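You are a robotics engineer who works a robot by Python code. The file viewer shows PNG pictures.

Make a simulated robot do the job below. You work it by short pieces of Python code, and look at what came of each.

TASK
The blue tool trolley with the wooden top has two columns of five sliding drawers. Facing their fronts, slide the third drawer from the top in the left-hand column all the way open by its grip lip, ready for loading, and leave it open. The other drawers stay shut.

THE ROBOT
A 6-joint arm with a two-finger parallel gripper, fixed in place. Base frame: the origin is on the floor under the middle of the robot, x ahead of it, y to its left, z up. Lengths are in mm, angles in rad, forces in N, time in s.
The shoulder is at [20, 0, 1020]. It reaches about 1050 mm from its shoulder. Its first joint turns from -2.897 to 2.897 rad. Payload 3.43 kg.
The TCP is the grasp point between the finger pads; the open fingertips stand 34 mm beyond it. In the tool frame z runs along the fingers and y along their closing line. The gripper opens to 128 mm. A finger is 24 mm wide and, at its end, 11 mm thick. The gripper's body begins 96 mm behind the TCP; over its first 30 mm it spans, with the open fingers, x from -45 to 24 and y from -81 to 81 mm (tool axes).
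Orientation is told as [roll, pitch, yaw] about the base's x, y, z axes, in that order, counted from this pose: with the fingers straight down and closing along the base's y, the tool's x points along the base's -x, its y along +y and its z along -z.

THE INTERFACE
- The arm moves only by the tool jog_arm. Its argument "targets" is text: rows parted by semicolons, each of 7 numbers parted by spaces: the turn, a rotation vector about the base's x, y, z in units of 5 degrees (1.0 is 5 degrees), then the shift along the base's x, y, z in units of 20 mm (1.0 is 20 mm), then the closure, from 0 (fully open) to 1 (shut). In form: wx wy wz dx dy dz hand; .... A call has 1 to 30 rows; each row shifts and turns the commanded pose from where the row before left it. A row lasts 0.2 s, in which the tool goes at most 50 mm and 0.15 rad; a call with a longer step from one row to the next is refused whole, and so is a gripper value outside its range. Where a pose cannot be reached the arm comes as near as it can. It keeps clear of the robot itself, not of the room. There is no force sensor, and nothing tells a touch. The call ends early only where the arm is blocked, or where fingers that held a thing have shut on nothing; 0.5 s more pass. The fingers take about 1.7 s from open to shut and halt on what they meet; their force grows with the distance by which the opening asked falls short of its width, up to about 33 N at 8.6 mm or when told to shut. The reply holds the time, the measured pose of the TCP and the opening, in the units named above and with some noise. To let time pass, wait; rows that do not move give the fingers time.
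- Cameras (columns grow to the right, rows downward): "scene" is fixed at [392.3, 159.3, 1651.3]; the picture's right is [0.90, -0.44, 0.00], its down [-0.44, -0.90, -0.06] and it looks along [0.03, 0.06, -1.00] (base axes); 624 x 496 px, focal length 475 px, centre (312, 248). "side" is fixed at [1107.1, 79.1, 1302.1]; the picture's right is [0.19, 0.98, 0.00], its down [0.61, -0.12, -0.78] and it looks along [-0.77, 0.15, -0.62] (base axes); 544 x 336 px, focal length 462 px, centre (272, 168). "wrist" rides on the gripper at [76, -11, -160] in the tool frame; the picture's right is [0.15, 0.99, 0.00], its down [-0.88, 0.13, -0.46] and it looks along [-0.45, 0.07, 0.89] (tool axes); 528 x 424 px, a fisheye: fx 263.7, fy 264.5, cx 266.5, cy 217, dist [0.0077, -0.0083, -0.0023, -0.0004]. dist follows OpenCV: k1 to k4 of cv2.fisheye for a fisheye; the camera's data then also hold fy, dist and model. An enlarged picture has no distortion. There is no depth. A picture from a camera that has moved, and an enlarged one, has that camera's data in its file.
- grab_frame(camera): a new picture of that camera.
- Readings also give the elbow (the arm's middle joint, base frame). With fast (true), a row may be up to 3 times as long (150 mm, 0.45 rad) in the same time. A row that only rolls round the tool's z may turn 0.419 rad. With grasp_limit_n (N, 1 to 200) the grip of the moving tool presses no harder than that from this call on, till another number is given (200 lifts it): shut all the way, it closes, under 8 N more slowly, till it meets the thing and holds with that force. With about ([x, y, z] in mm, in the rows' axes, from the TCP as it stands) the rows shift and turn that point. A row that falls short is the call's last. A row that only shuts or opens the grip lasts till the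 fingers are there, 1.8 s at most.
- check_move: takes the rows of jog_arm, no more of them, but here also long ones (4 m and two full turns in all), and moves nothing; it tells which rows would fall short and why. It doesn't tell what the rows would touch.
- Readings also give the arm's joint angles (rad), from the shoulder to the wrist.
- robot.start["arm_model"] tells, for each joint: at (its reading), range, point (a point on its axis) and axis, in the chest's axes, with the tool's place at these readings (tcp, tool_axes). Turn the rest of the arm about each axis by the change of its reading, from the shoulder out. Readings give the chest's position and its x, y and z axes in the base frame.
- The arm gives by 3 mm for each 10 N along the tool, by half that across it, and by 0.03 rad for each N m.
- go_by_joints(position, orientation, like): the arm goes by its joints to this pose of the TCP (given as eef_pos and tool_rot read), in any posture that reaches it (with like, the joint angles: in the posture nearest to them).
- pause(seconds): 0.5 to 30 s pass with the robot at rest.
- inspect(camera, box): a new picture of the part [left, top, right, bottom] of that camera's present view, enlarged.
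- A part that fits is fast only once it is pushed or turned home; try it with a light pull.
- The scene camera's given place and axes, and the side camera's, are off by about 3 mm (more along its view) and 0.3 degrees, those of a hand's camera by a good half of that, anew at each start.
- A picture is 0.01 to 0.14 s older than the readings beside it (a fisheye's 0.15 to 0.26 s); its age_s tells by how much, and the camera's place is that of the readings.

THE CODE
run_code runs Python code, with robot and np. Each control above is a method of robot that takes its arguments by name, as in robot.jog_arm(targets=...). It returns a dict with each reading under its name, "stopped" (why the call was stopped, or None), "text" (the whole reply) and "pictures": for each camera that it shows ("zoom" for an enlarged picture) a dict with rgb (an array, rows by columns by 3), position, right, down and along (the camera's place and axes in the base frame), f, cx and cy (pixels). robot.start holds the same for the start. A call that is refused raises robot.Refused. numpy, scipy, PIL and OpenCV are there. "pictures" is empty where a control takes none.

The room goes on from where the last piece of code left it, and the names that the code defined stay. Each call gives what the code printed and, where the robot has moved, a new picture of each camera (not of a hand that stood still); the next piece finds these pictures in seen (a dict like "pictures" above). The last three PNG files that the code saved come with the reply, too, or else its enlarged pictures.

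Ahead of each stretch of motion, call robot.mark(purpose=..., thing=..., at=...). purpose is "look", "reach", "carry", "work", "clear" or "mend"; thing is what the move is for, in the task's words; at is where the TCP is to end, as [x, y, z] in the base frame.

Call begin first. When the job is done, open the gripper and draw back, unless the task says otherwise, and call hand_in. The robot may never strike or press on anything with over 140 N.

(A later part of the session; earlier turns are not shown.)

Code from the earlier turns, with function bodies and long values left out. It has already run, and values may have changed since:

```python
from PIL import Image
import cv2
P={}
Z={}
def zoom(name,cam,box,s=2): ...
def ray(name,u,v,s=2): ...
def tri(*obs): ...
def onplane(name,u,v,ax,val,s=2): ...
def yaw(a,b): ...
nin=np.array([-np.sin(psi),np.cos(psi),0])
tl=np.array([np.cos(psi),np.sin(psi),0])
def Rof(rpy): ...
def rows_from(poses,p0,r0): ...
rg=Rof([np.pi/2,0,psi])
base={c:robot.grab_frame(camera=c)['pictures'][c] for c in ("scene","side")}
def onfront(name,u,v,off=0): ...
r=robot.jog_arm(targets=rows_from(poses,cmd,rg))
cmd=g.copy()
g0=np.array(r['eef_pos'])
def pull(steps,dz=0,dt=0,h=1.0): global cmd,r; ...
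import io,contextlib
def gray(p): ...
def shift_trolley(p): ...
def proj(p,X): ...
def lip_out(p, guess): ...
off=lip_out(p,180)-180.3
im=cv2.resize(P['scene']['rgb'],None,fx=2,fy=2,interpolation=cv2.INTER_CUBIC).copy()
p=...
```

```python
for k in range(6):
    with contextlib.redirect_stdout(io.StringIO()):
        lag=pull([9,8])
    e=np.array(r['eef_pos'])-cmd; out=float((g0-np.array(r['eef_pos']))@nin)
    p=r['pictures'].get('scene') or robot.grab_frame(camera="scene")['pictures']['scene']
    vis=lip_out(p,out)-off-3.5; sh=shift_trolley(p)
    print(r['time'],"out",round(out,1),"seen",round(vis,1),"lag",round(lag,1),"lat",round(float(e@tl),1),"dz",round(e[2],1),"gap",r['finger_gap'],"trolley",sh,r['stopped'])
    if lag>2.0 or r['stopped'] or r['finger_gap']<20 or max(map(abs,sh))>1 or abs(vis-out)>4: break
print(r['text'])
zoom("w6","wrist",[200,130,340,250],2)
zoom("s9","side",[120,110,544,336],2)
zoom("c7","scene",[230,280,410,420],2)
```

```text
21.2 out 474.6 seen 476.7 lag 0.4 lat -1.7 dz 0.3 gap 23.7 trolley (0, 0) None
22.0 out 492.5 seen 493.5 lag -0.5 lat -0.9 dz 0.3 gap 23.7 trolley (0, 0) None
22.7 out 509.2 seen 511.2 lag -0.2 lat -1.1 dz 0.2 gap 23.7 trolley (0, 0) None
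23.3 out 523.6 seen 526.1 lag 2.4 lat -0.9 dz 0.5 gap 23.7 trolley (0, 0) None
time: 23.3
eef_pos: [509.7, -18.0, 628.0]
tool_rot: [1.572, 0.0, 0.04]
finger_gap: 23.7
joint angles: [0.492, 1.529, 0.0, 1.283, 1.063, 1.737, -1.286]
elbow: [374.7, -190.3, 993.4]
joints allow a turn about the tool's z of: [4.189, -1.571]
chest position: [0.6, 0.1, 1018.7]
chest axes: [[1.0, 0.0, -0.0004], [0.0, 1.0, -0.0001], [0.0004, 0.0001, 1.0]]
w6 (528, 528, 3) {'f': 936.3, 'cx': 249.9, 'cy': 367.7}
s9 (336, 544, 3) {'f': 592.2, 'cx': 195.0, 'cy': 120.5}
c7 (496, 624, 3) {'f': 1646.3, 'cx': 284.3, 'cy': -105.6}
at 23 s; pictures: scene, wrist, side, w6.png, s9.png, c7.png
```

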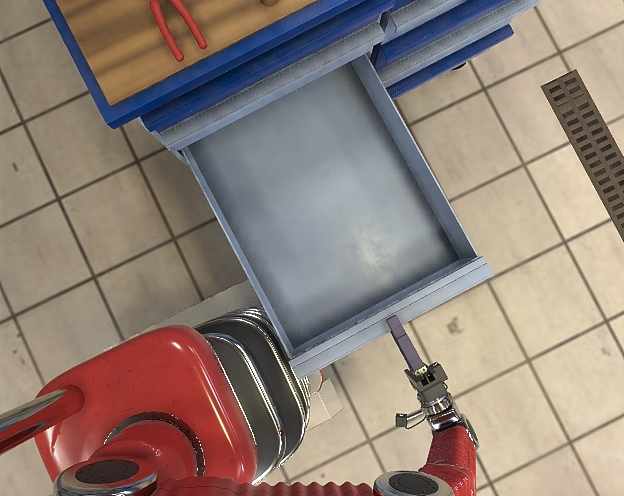

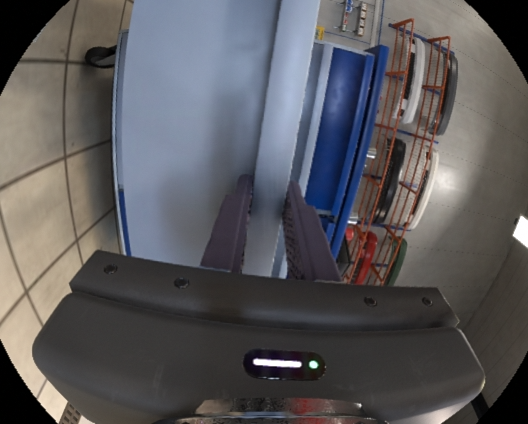

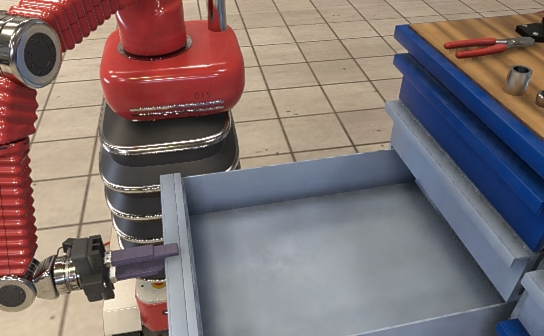

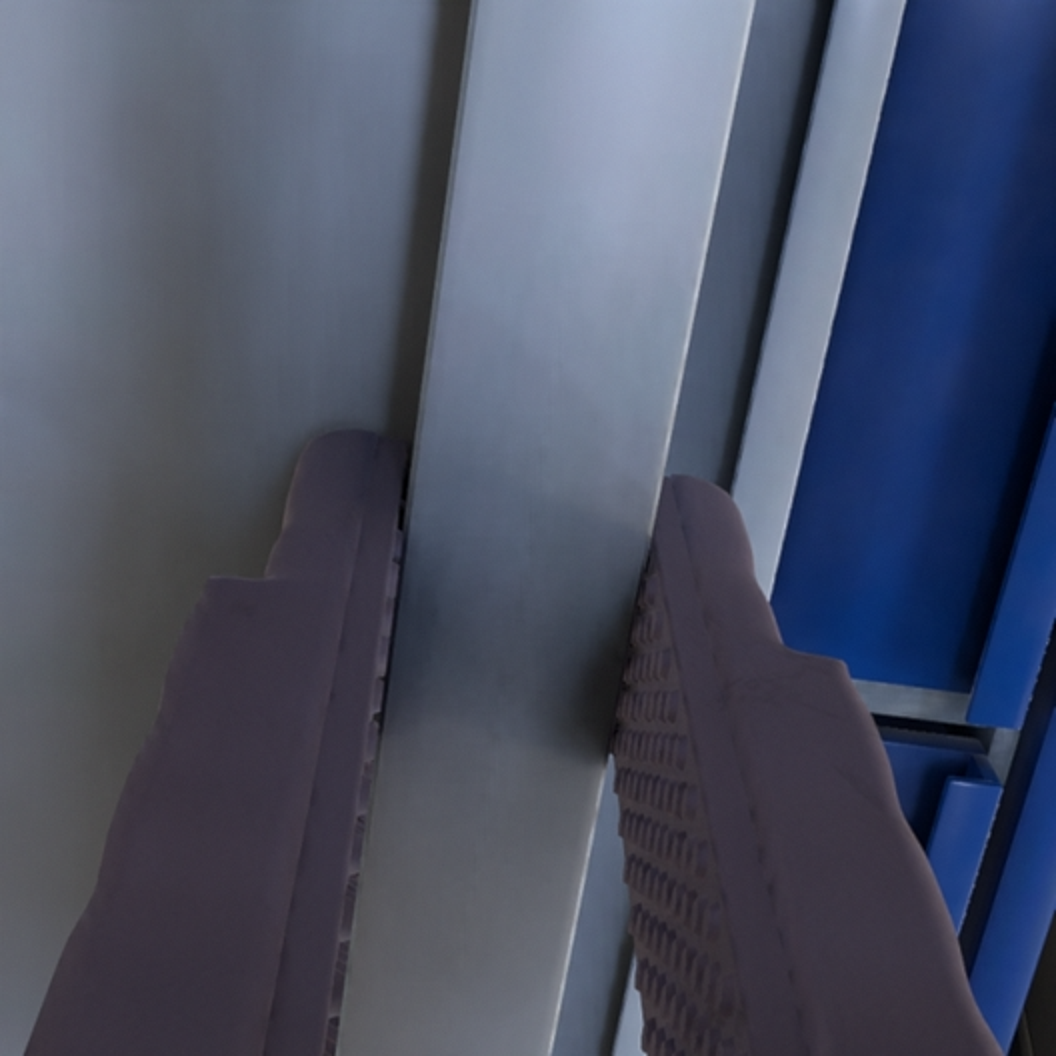

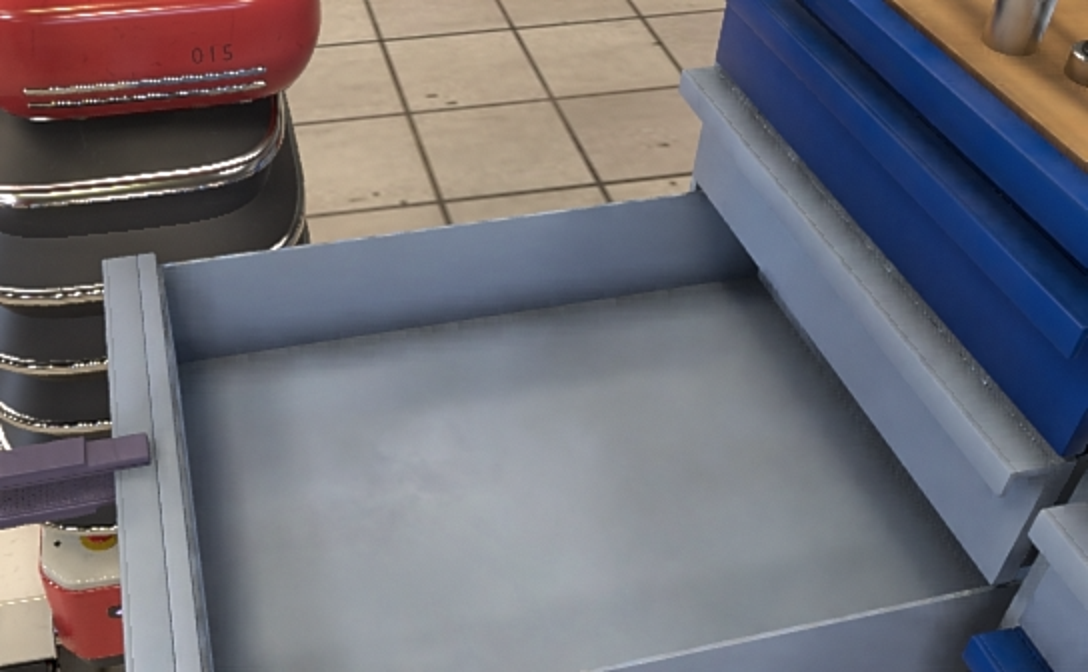

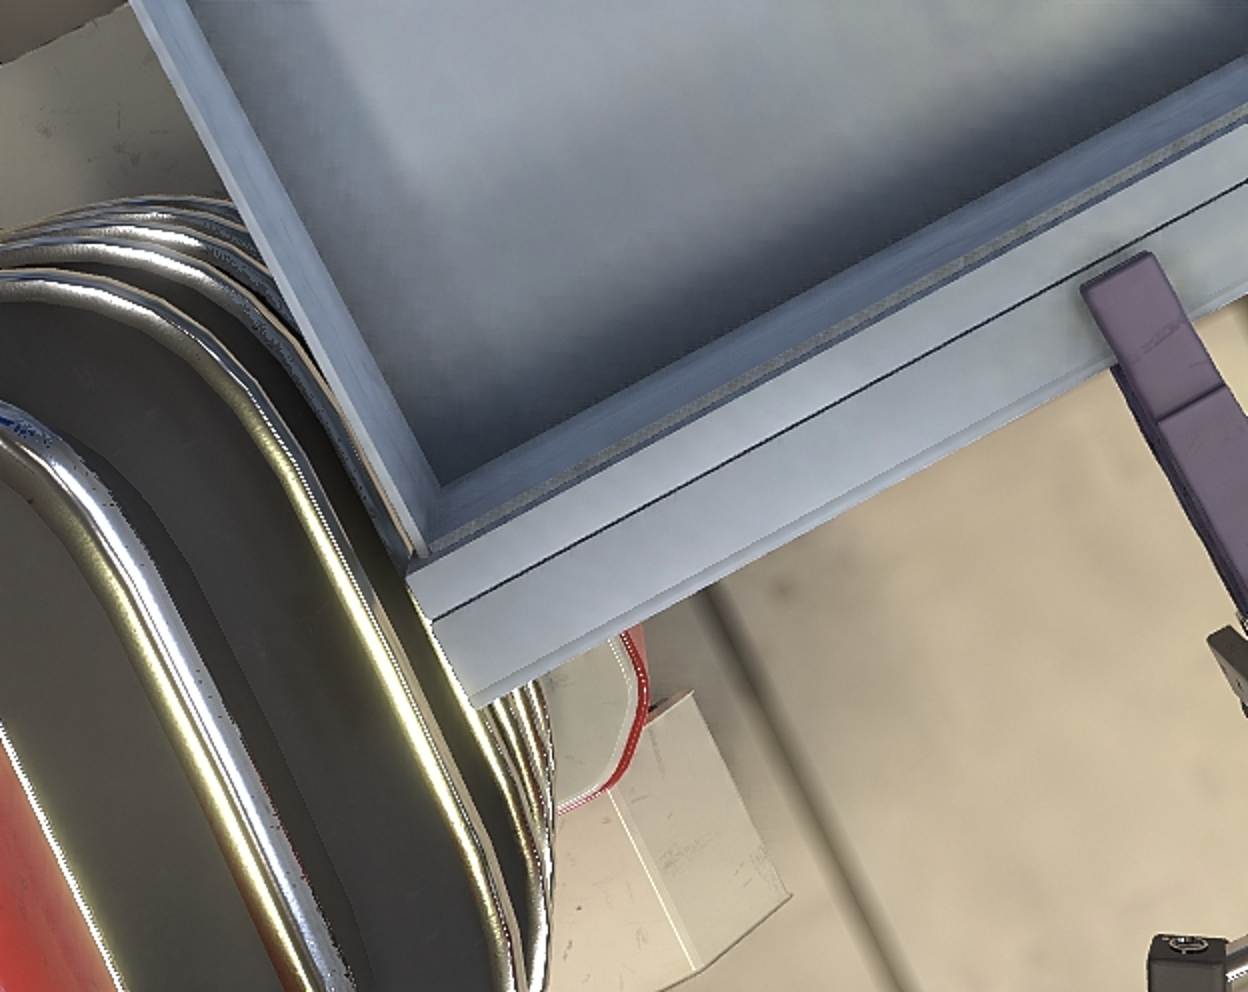

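```python
lag=pull([3,3])
zoom("c8","scene",[230,280,410,420],2)
a=gray(Z['c7'])[270:365,205:300]; b=gray(Z['c8'])[250:385,185:320]
m=cv2.matchTemplate(b,a,cv2.TM_CCOEFF_NORMED); print(np.array(cv2.minMaxLoc(m)[3])-20)
p=robot.grab_frame(camera="scene")['pictures']['scene']; print(lip_out(p,525)-off-3.5,shift_trolley(p))
```

```text
time: 24.0
eef_pos: [509.7, -18.0, 628.0]
tool_rot: [1.572, 0.0, 0.04]
finger_gap: 23.7
joint angles: [0.492, 1.531, 0.0, 1.283, 1.063, 1.737, -1.285]
elbow: [374.7, -190.3, 993.4]
joints allow a turn about the tool's z of: [4.189, -1.571]
chest position: [0.5, 0.2, 1018.7]
chest axes: [[1.0, 0.0, -0.0004], [0.0, 1.0, -0.0003], [0.0004, 0.0003, 1.0]]
out 523.6 lag 8.4 lat -0.9 dz 0.5 stopped None
c8 (496, 624, 3) {'f': 1646.3, 'cx': 284.3, 'cy': -105.6}
[0 0]
526.05 (0, 0)
at 24 s; pictures: scene, wrist, side, c8.png
```

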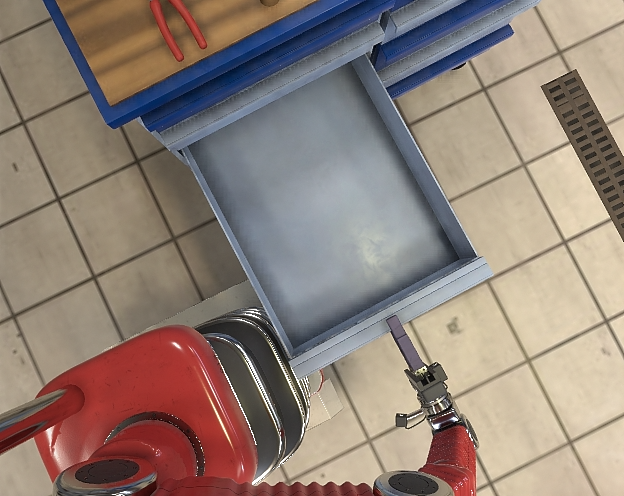

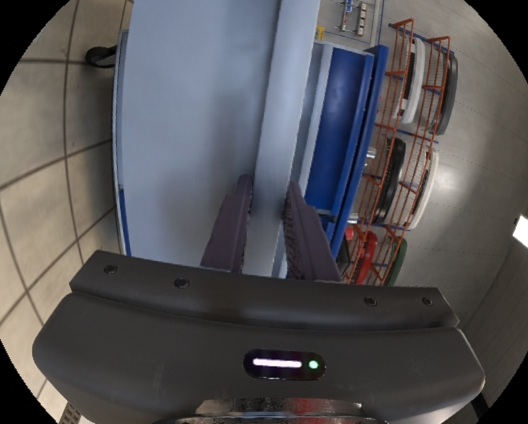

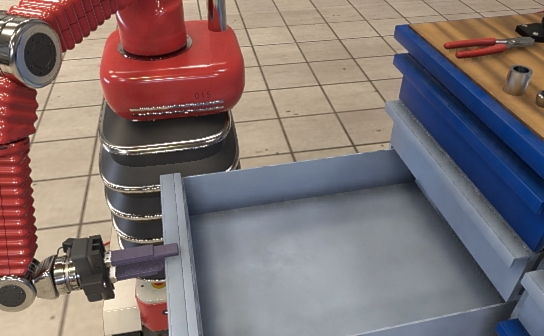

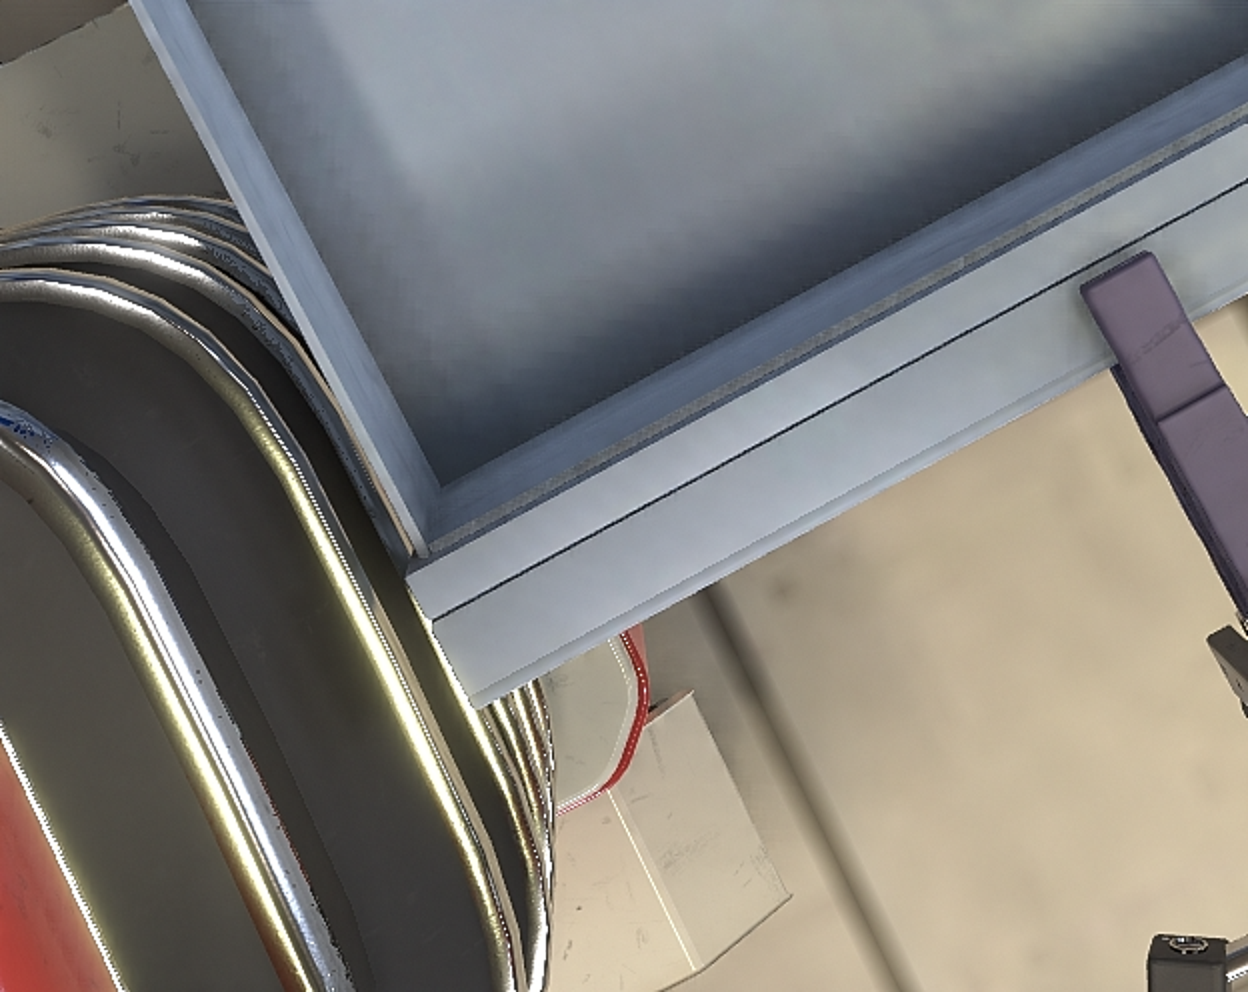

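```python
S=np.cumsum([8,16,22,20,12,5])
poses=[(cmd,rg,0.6)]+[(cmd-nin*s,rg,max(0,0.6-0.15*(i+1))) for i,s in enumerate(S)]
rows=rows_from(poses,cmd,rg)
print(robot.check_move(targets=rows)['text'])
robot.mark(purpose="clear",thing="grip lip of the third drawer from the top, left-hand column",at=[float(v) for v in poses[-1][0]])
r=robot.jog_arm(targets=rows); cmd=poses[-1][0]; print(r['text'])
zoom("c9","scene",[230,280,410,420],2)
b=gray(Z['c9'])[250:385,185:320]
m=cv2.matchTemplate(b,a,cv2.TM_CCOEFF_NORMED); print("drawer shift px",np.array(cv2.minMaxLoc(m)[3])-20)
p=robot.grab_frame(camera="scene")['pictures']['scene']; print(lip_out(p,525)-off-3.5,shift_trolley(p))
zoom("c10","scene",[325,10,429,93],2)
zoom("w7","wrist",[80,10,440,280],2)
```

```text
every row is in reach
time: 26.4
eef_pos: [512.4, -108.8, 626.4]
tool_rot: [1.571, 0.002, 0.036]
finger_gap: 127.5
joint angles: [0.623, 1.602, 0.0, 1.061, 0.969, 1.855, -1.18]
elbow: [341.7, -233.4, 965.2]
joints allow a turn about the tool's z of: [4.189, -1.745]
chest position: [0.6, 0.0, 1018.7]
chest axes: [[1.0, 0.0, -0.0004], [0.0, 1.0, 0.0], [0.0004, 0.0, 1.0]]
c9 (496, 624, 3) {'f': 1646.3, 'cx': 284.3, 'cy': -105.6}
drawer shift px [0 0]
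526.05 (0, 0)
c10 (496, 624, 3) {'f': 2838.0, 'cx': -76.4, 'cy': 1422.3}
w7 (528, 528, 3) {'f': 233.4, 'cx': 279.6, 'cy': 384.2}
at 26 s; pictures: scene, wrist, side, c9.png, c10.png, w7.png
```

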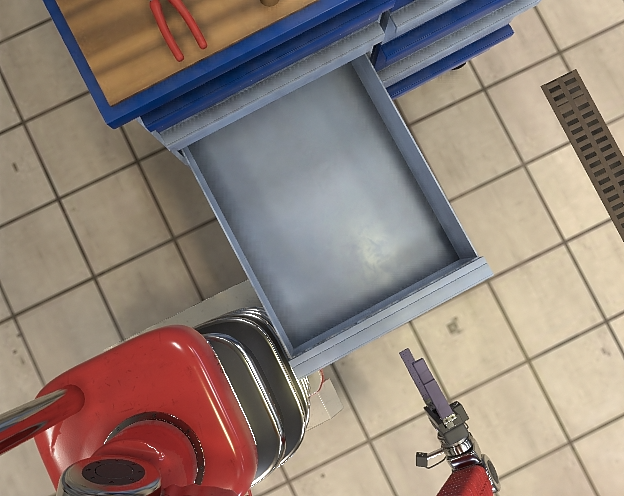

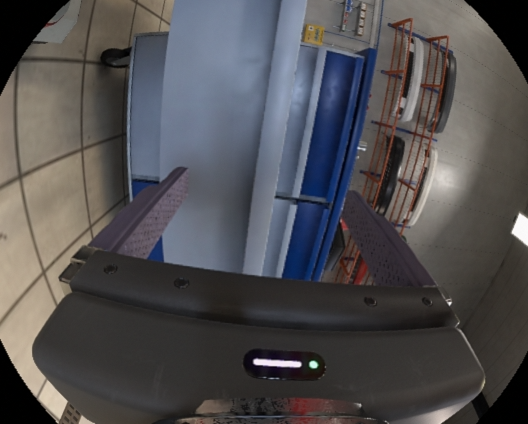

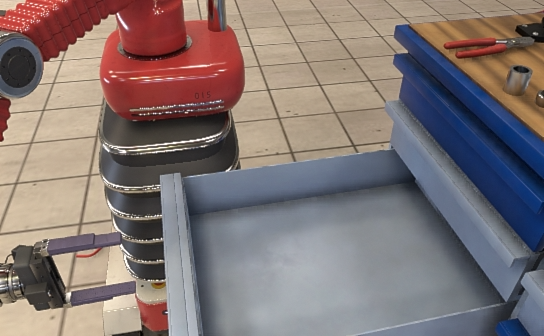

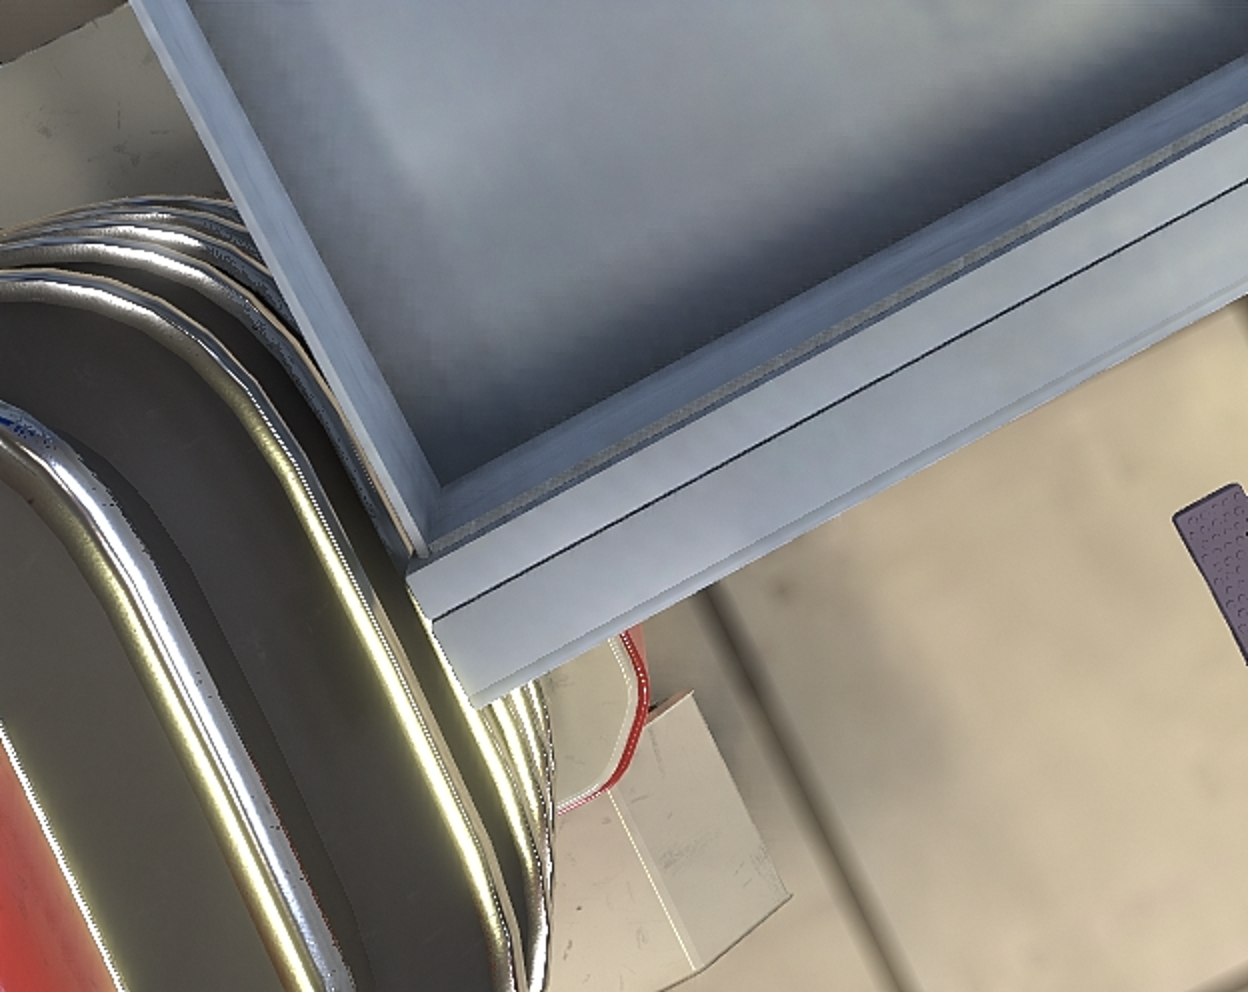

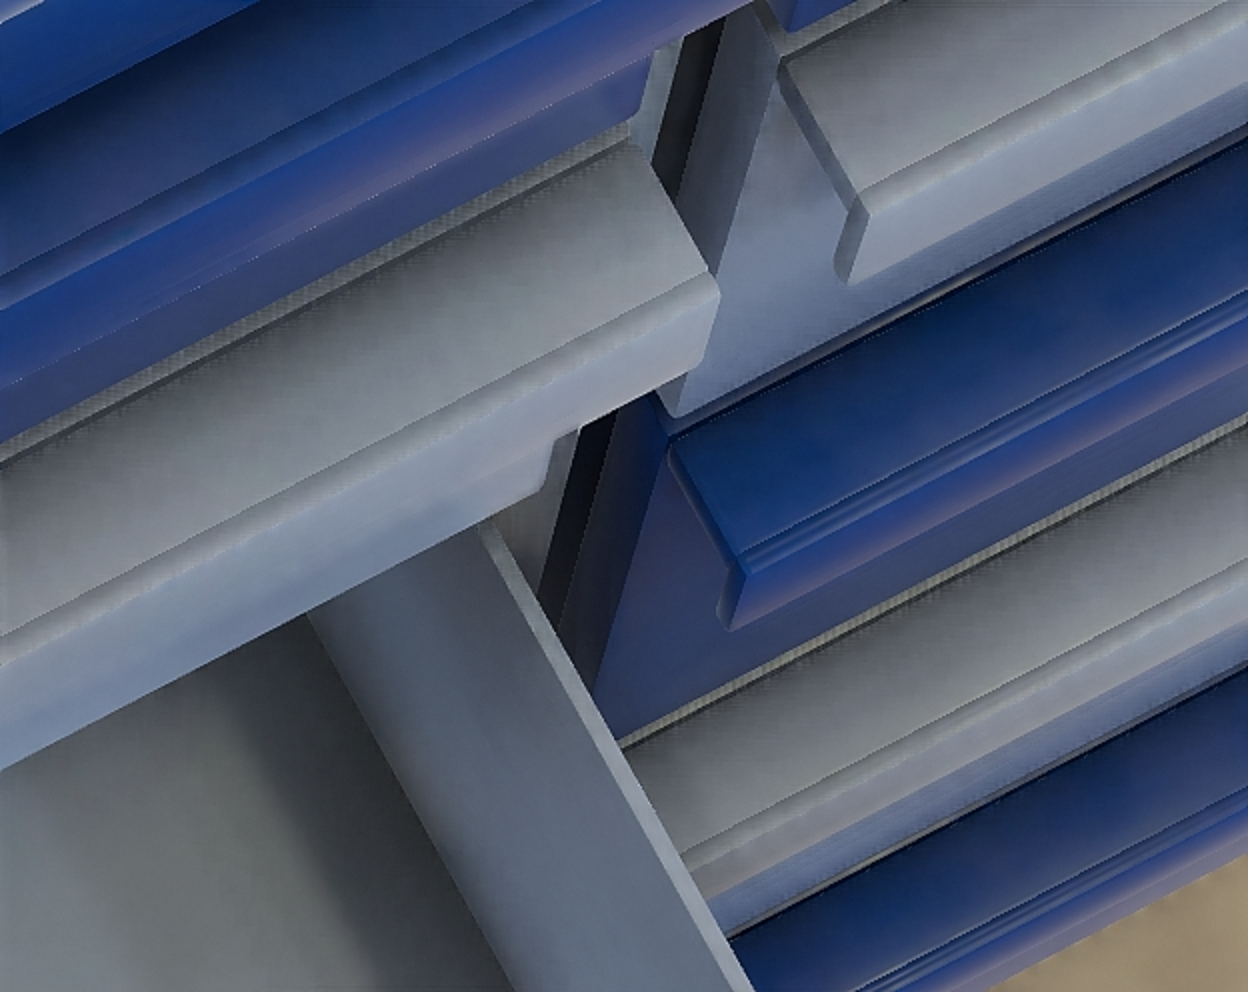

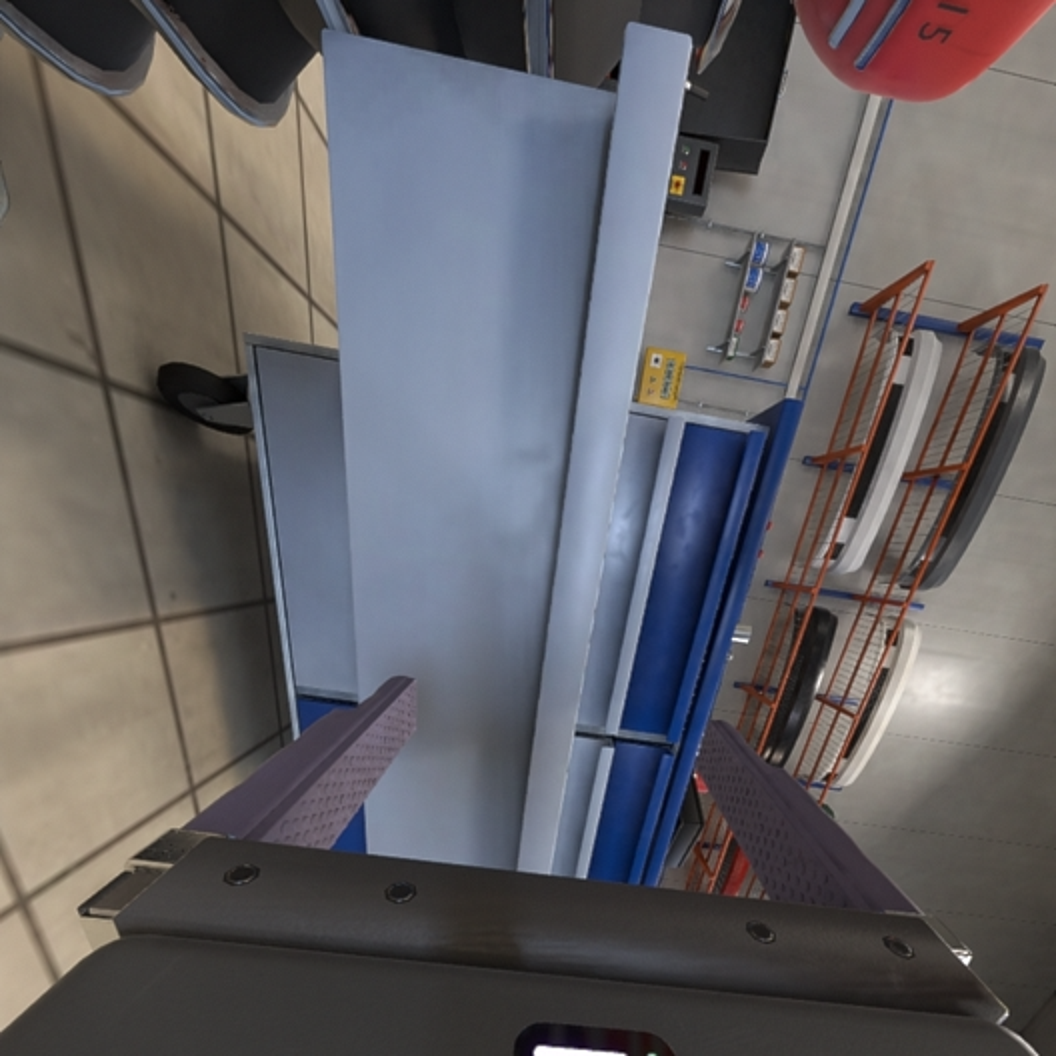

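Request:
hand_in()

```text
Handed in.
```

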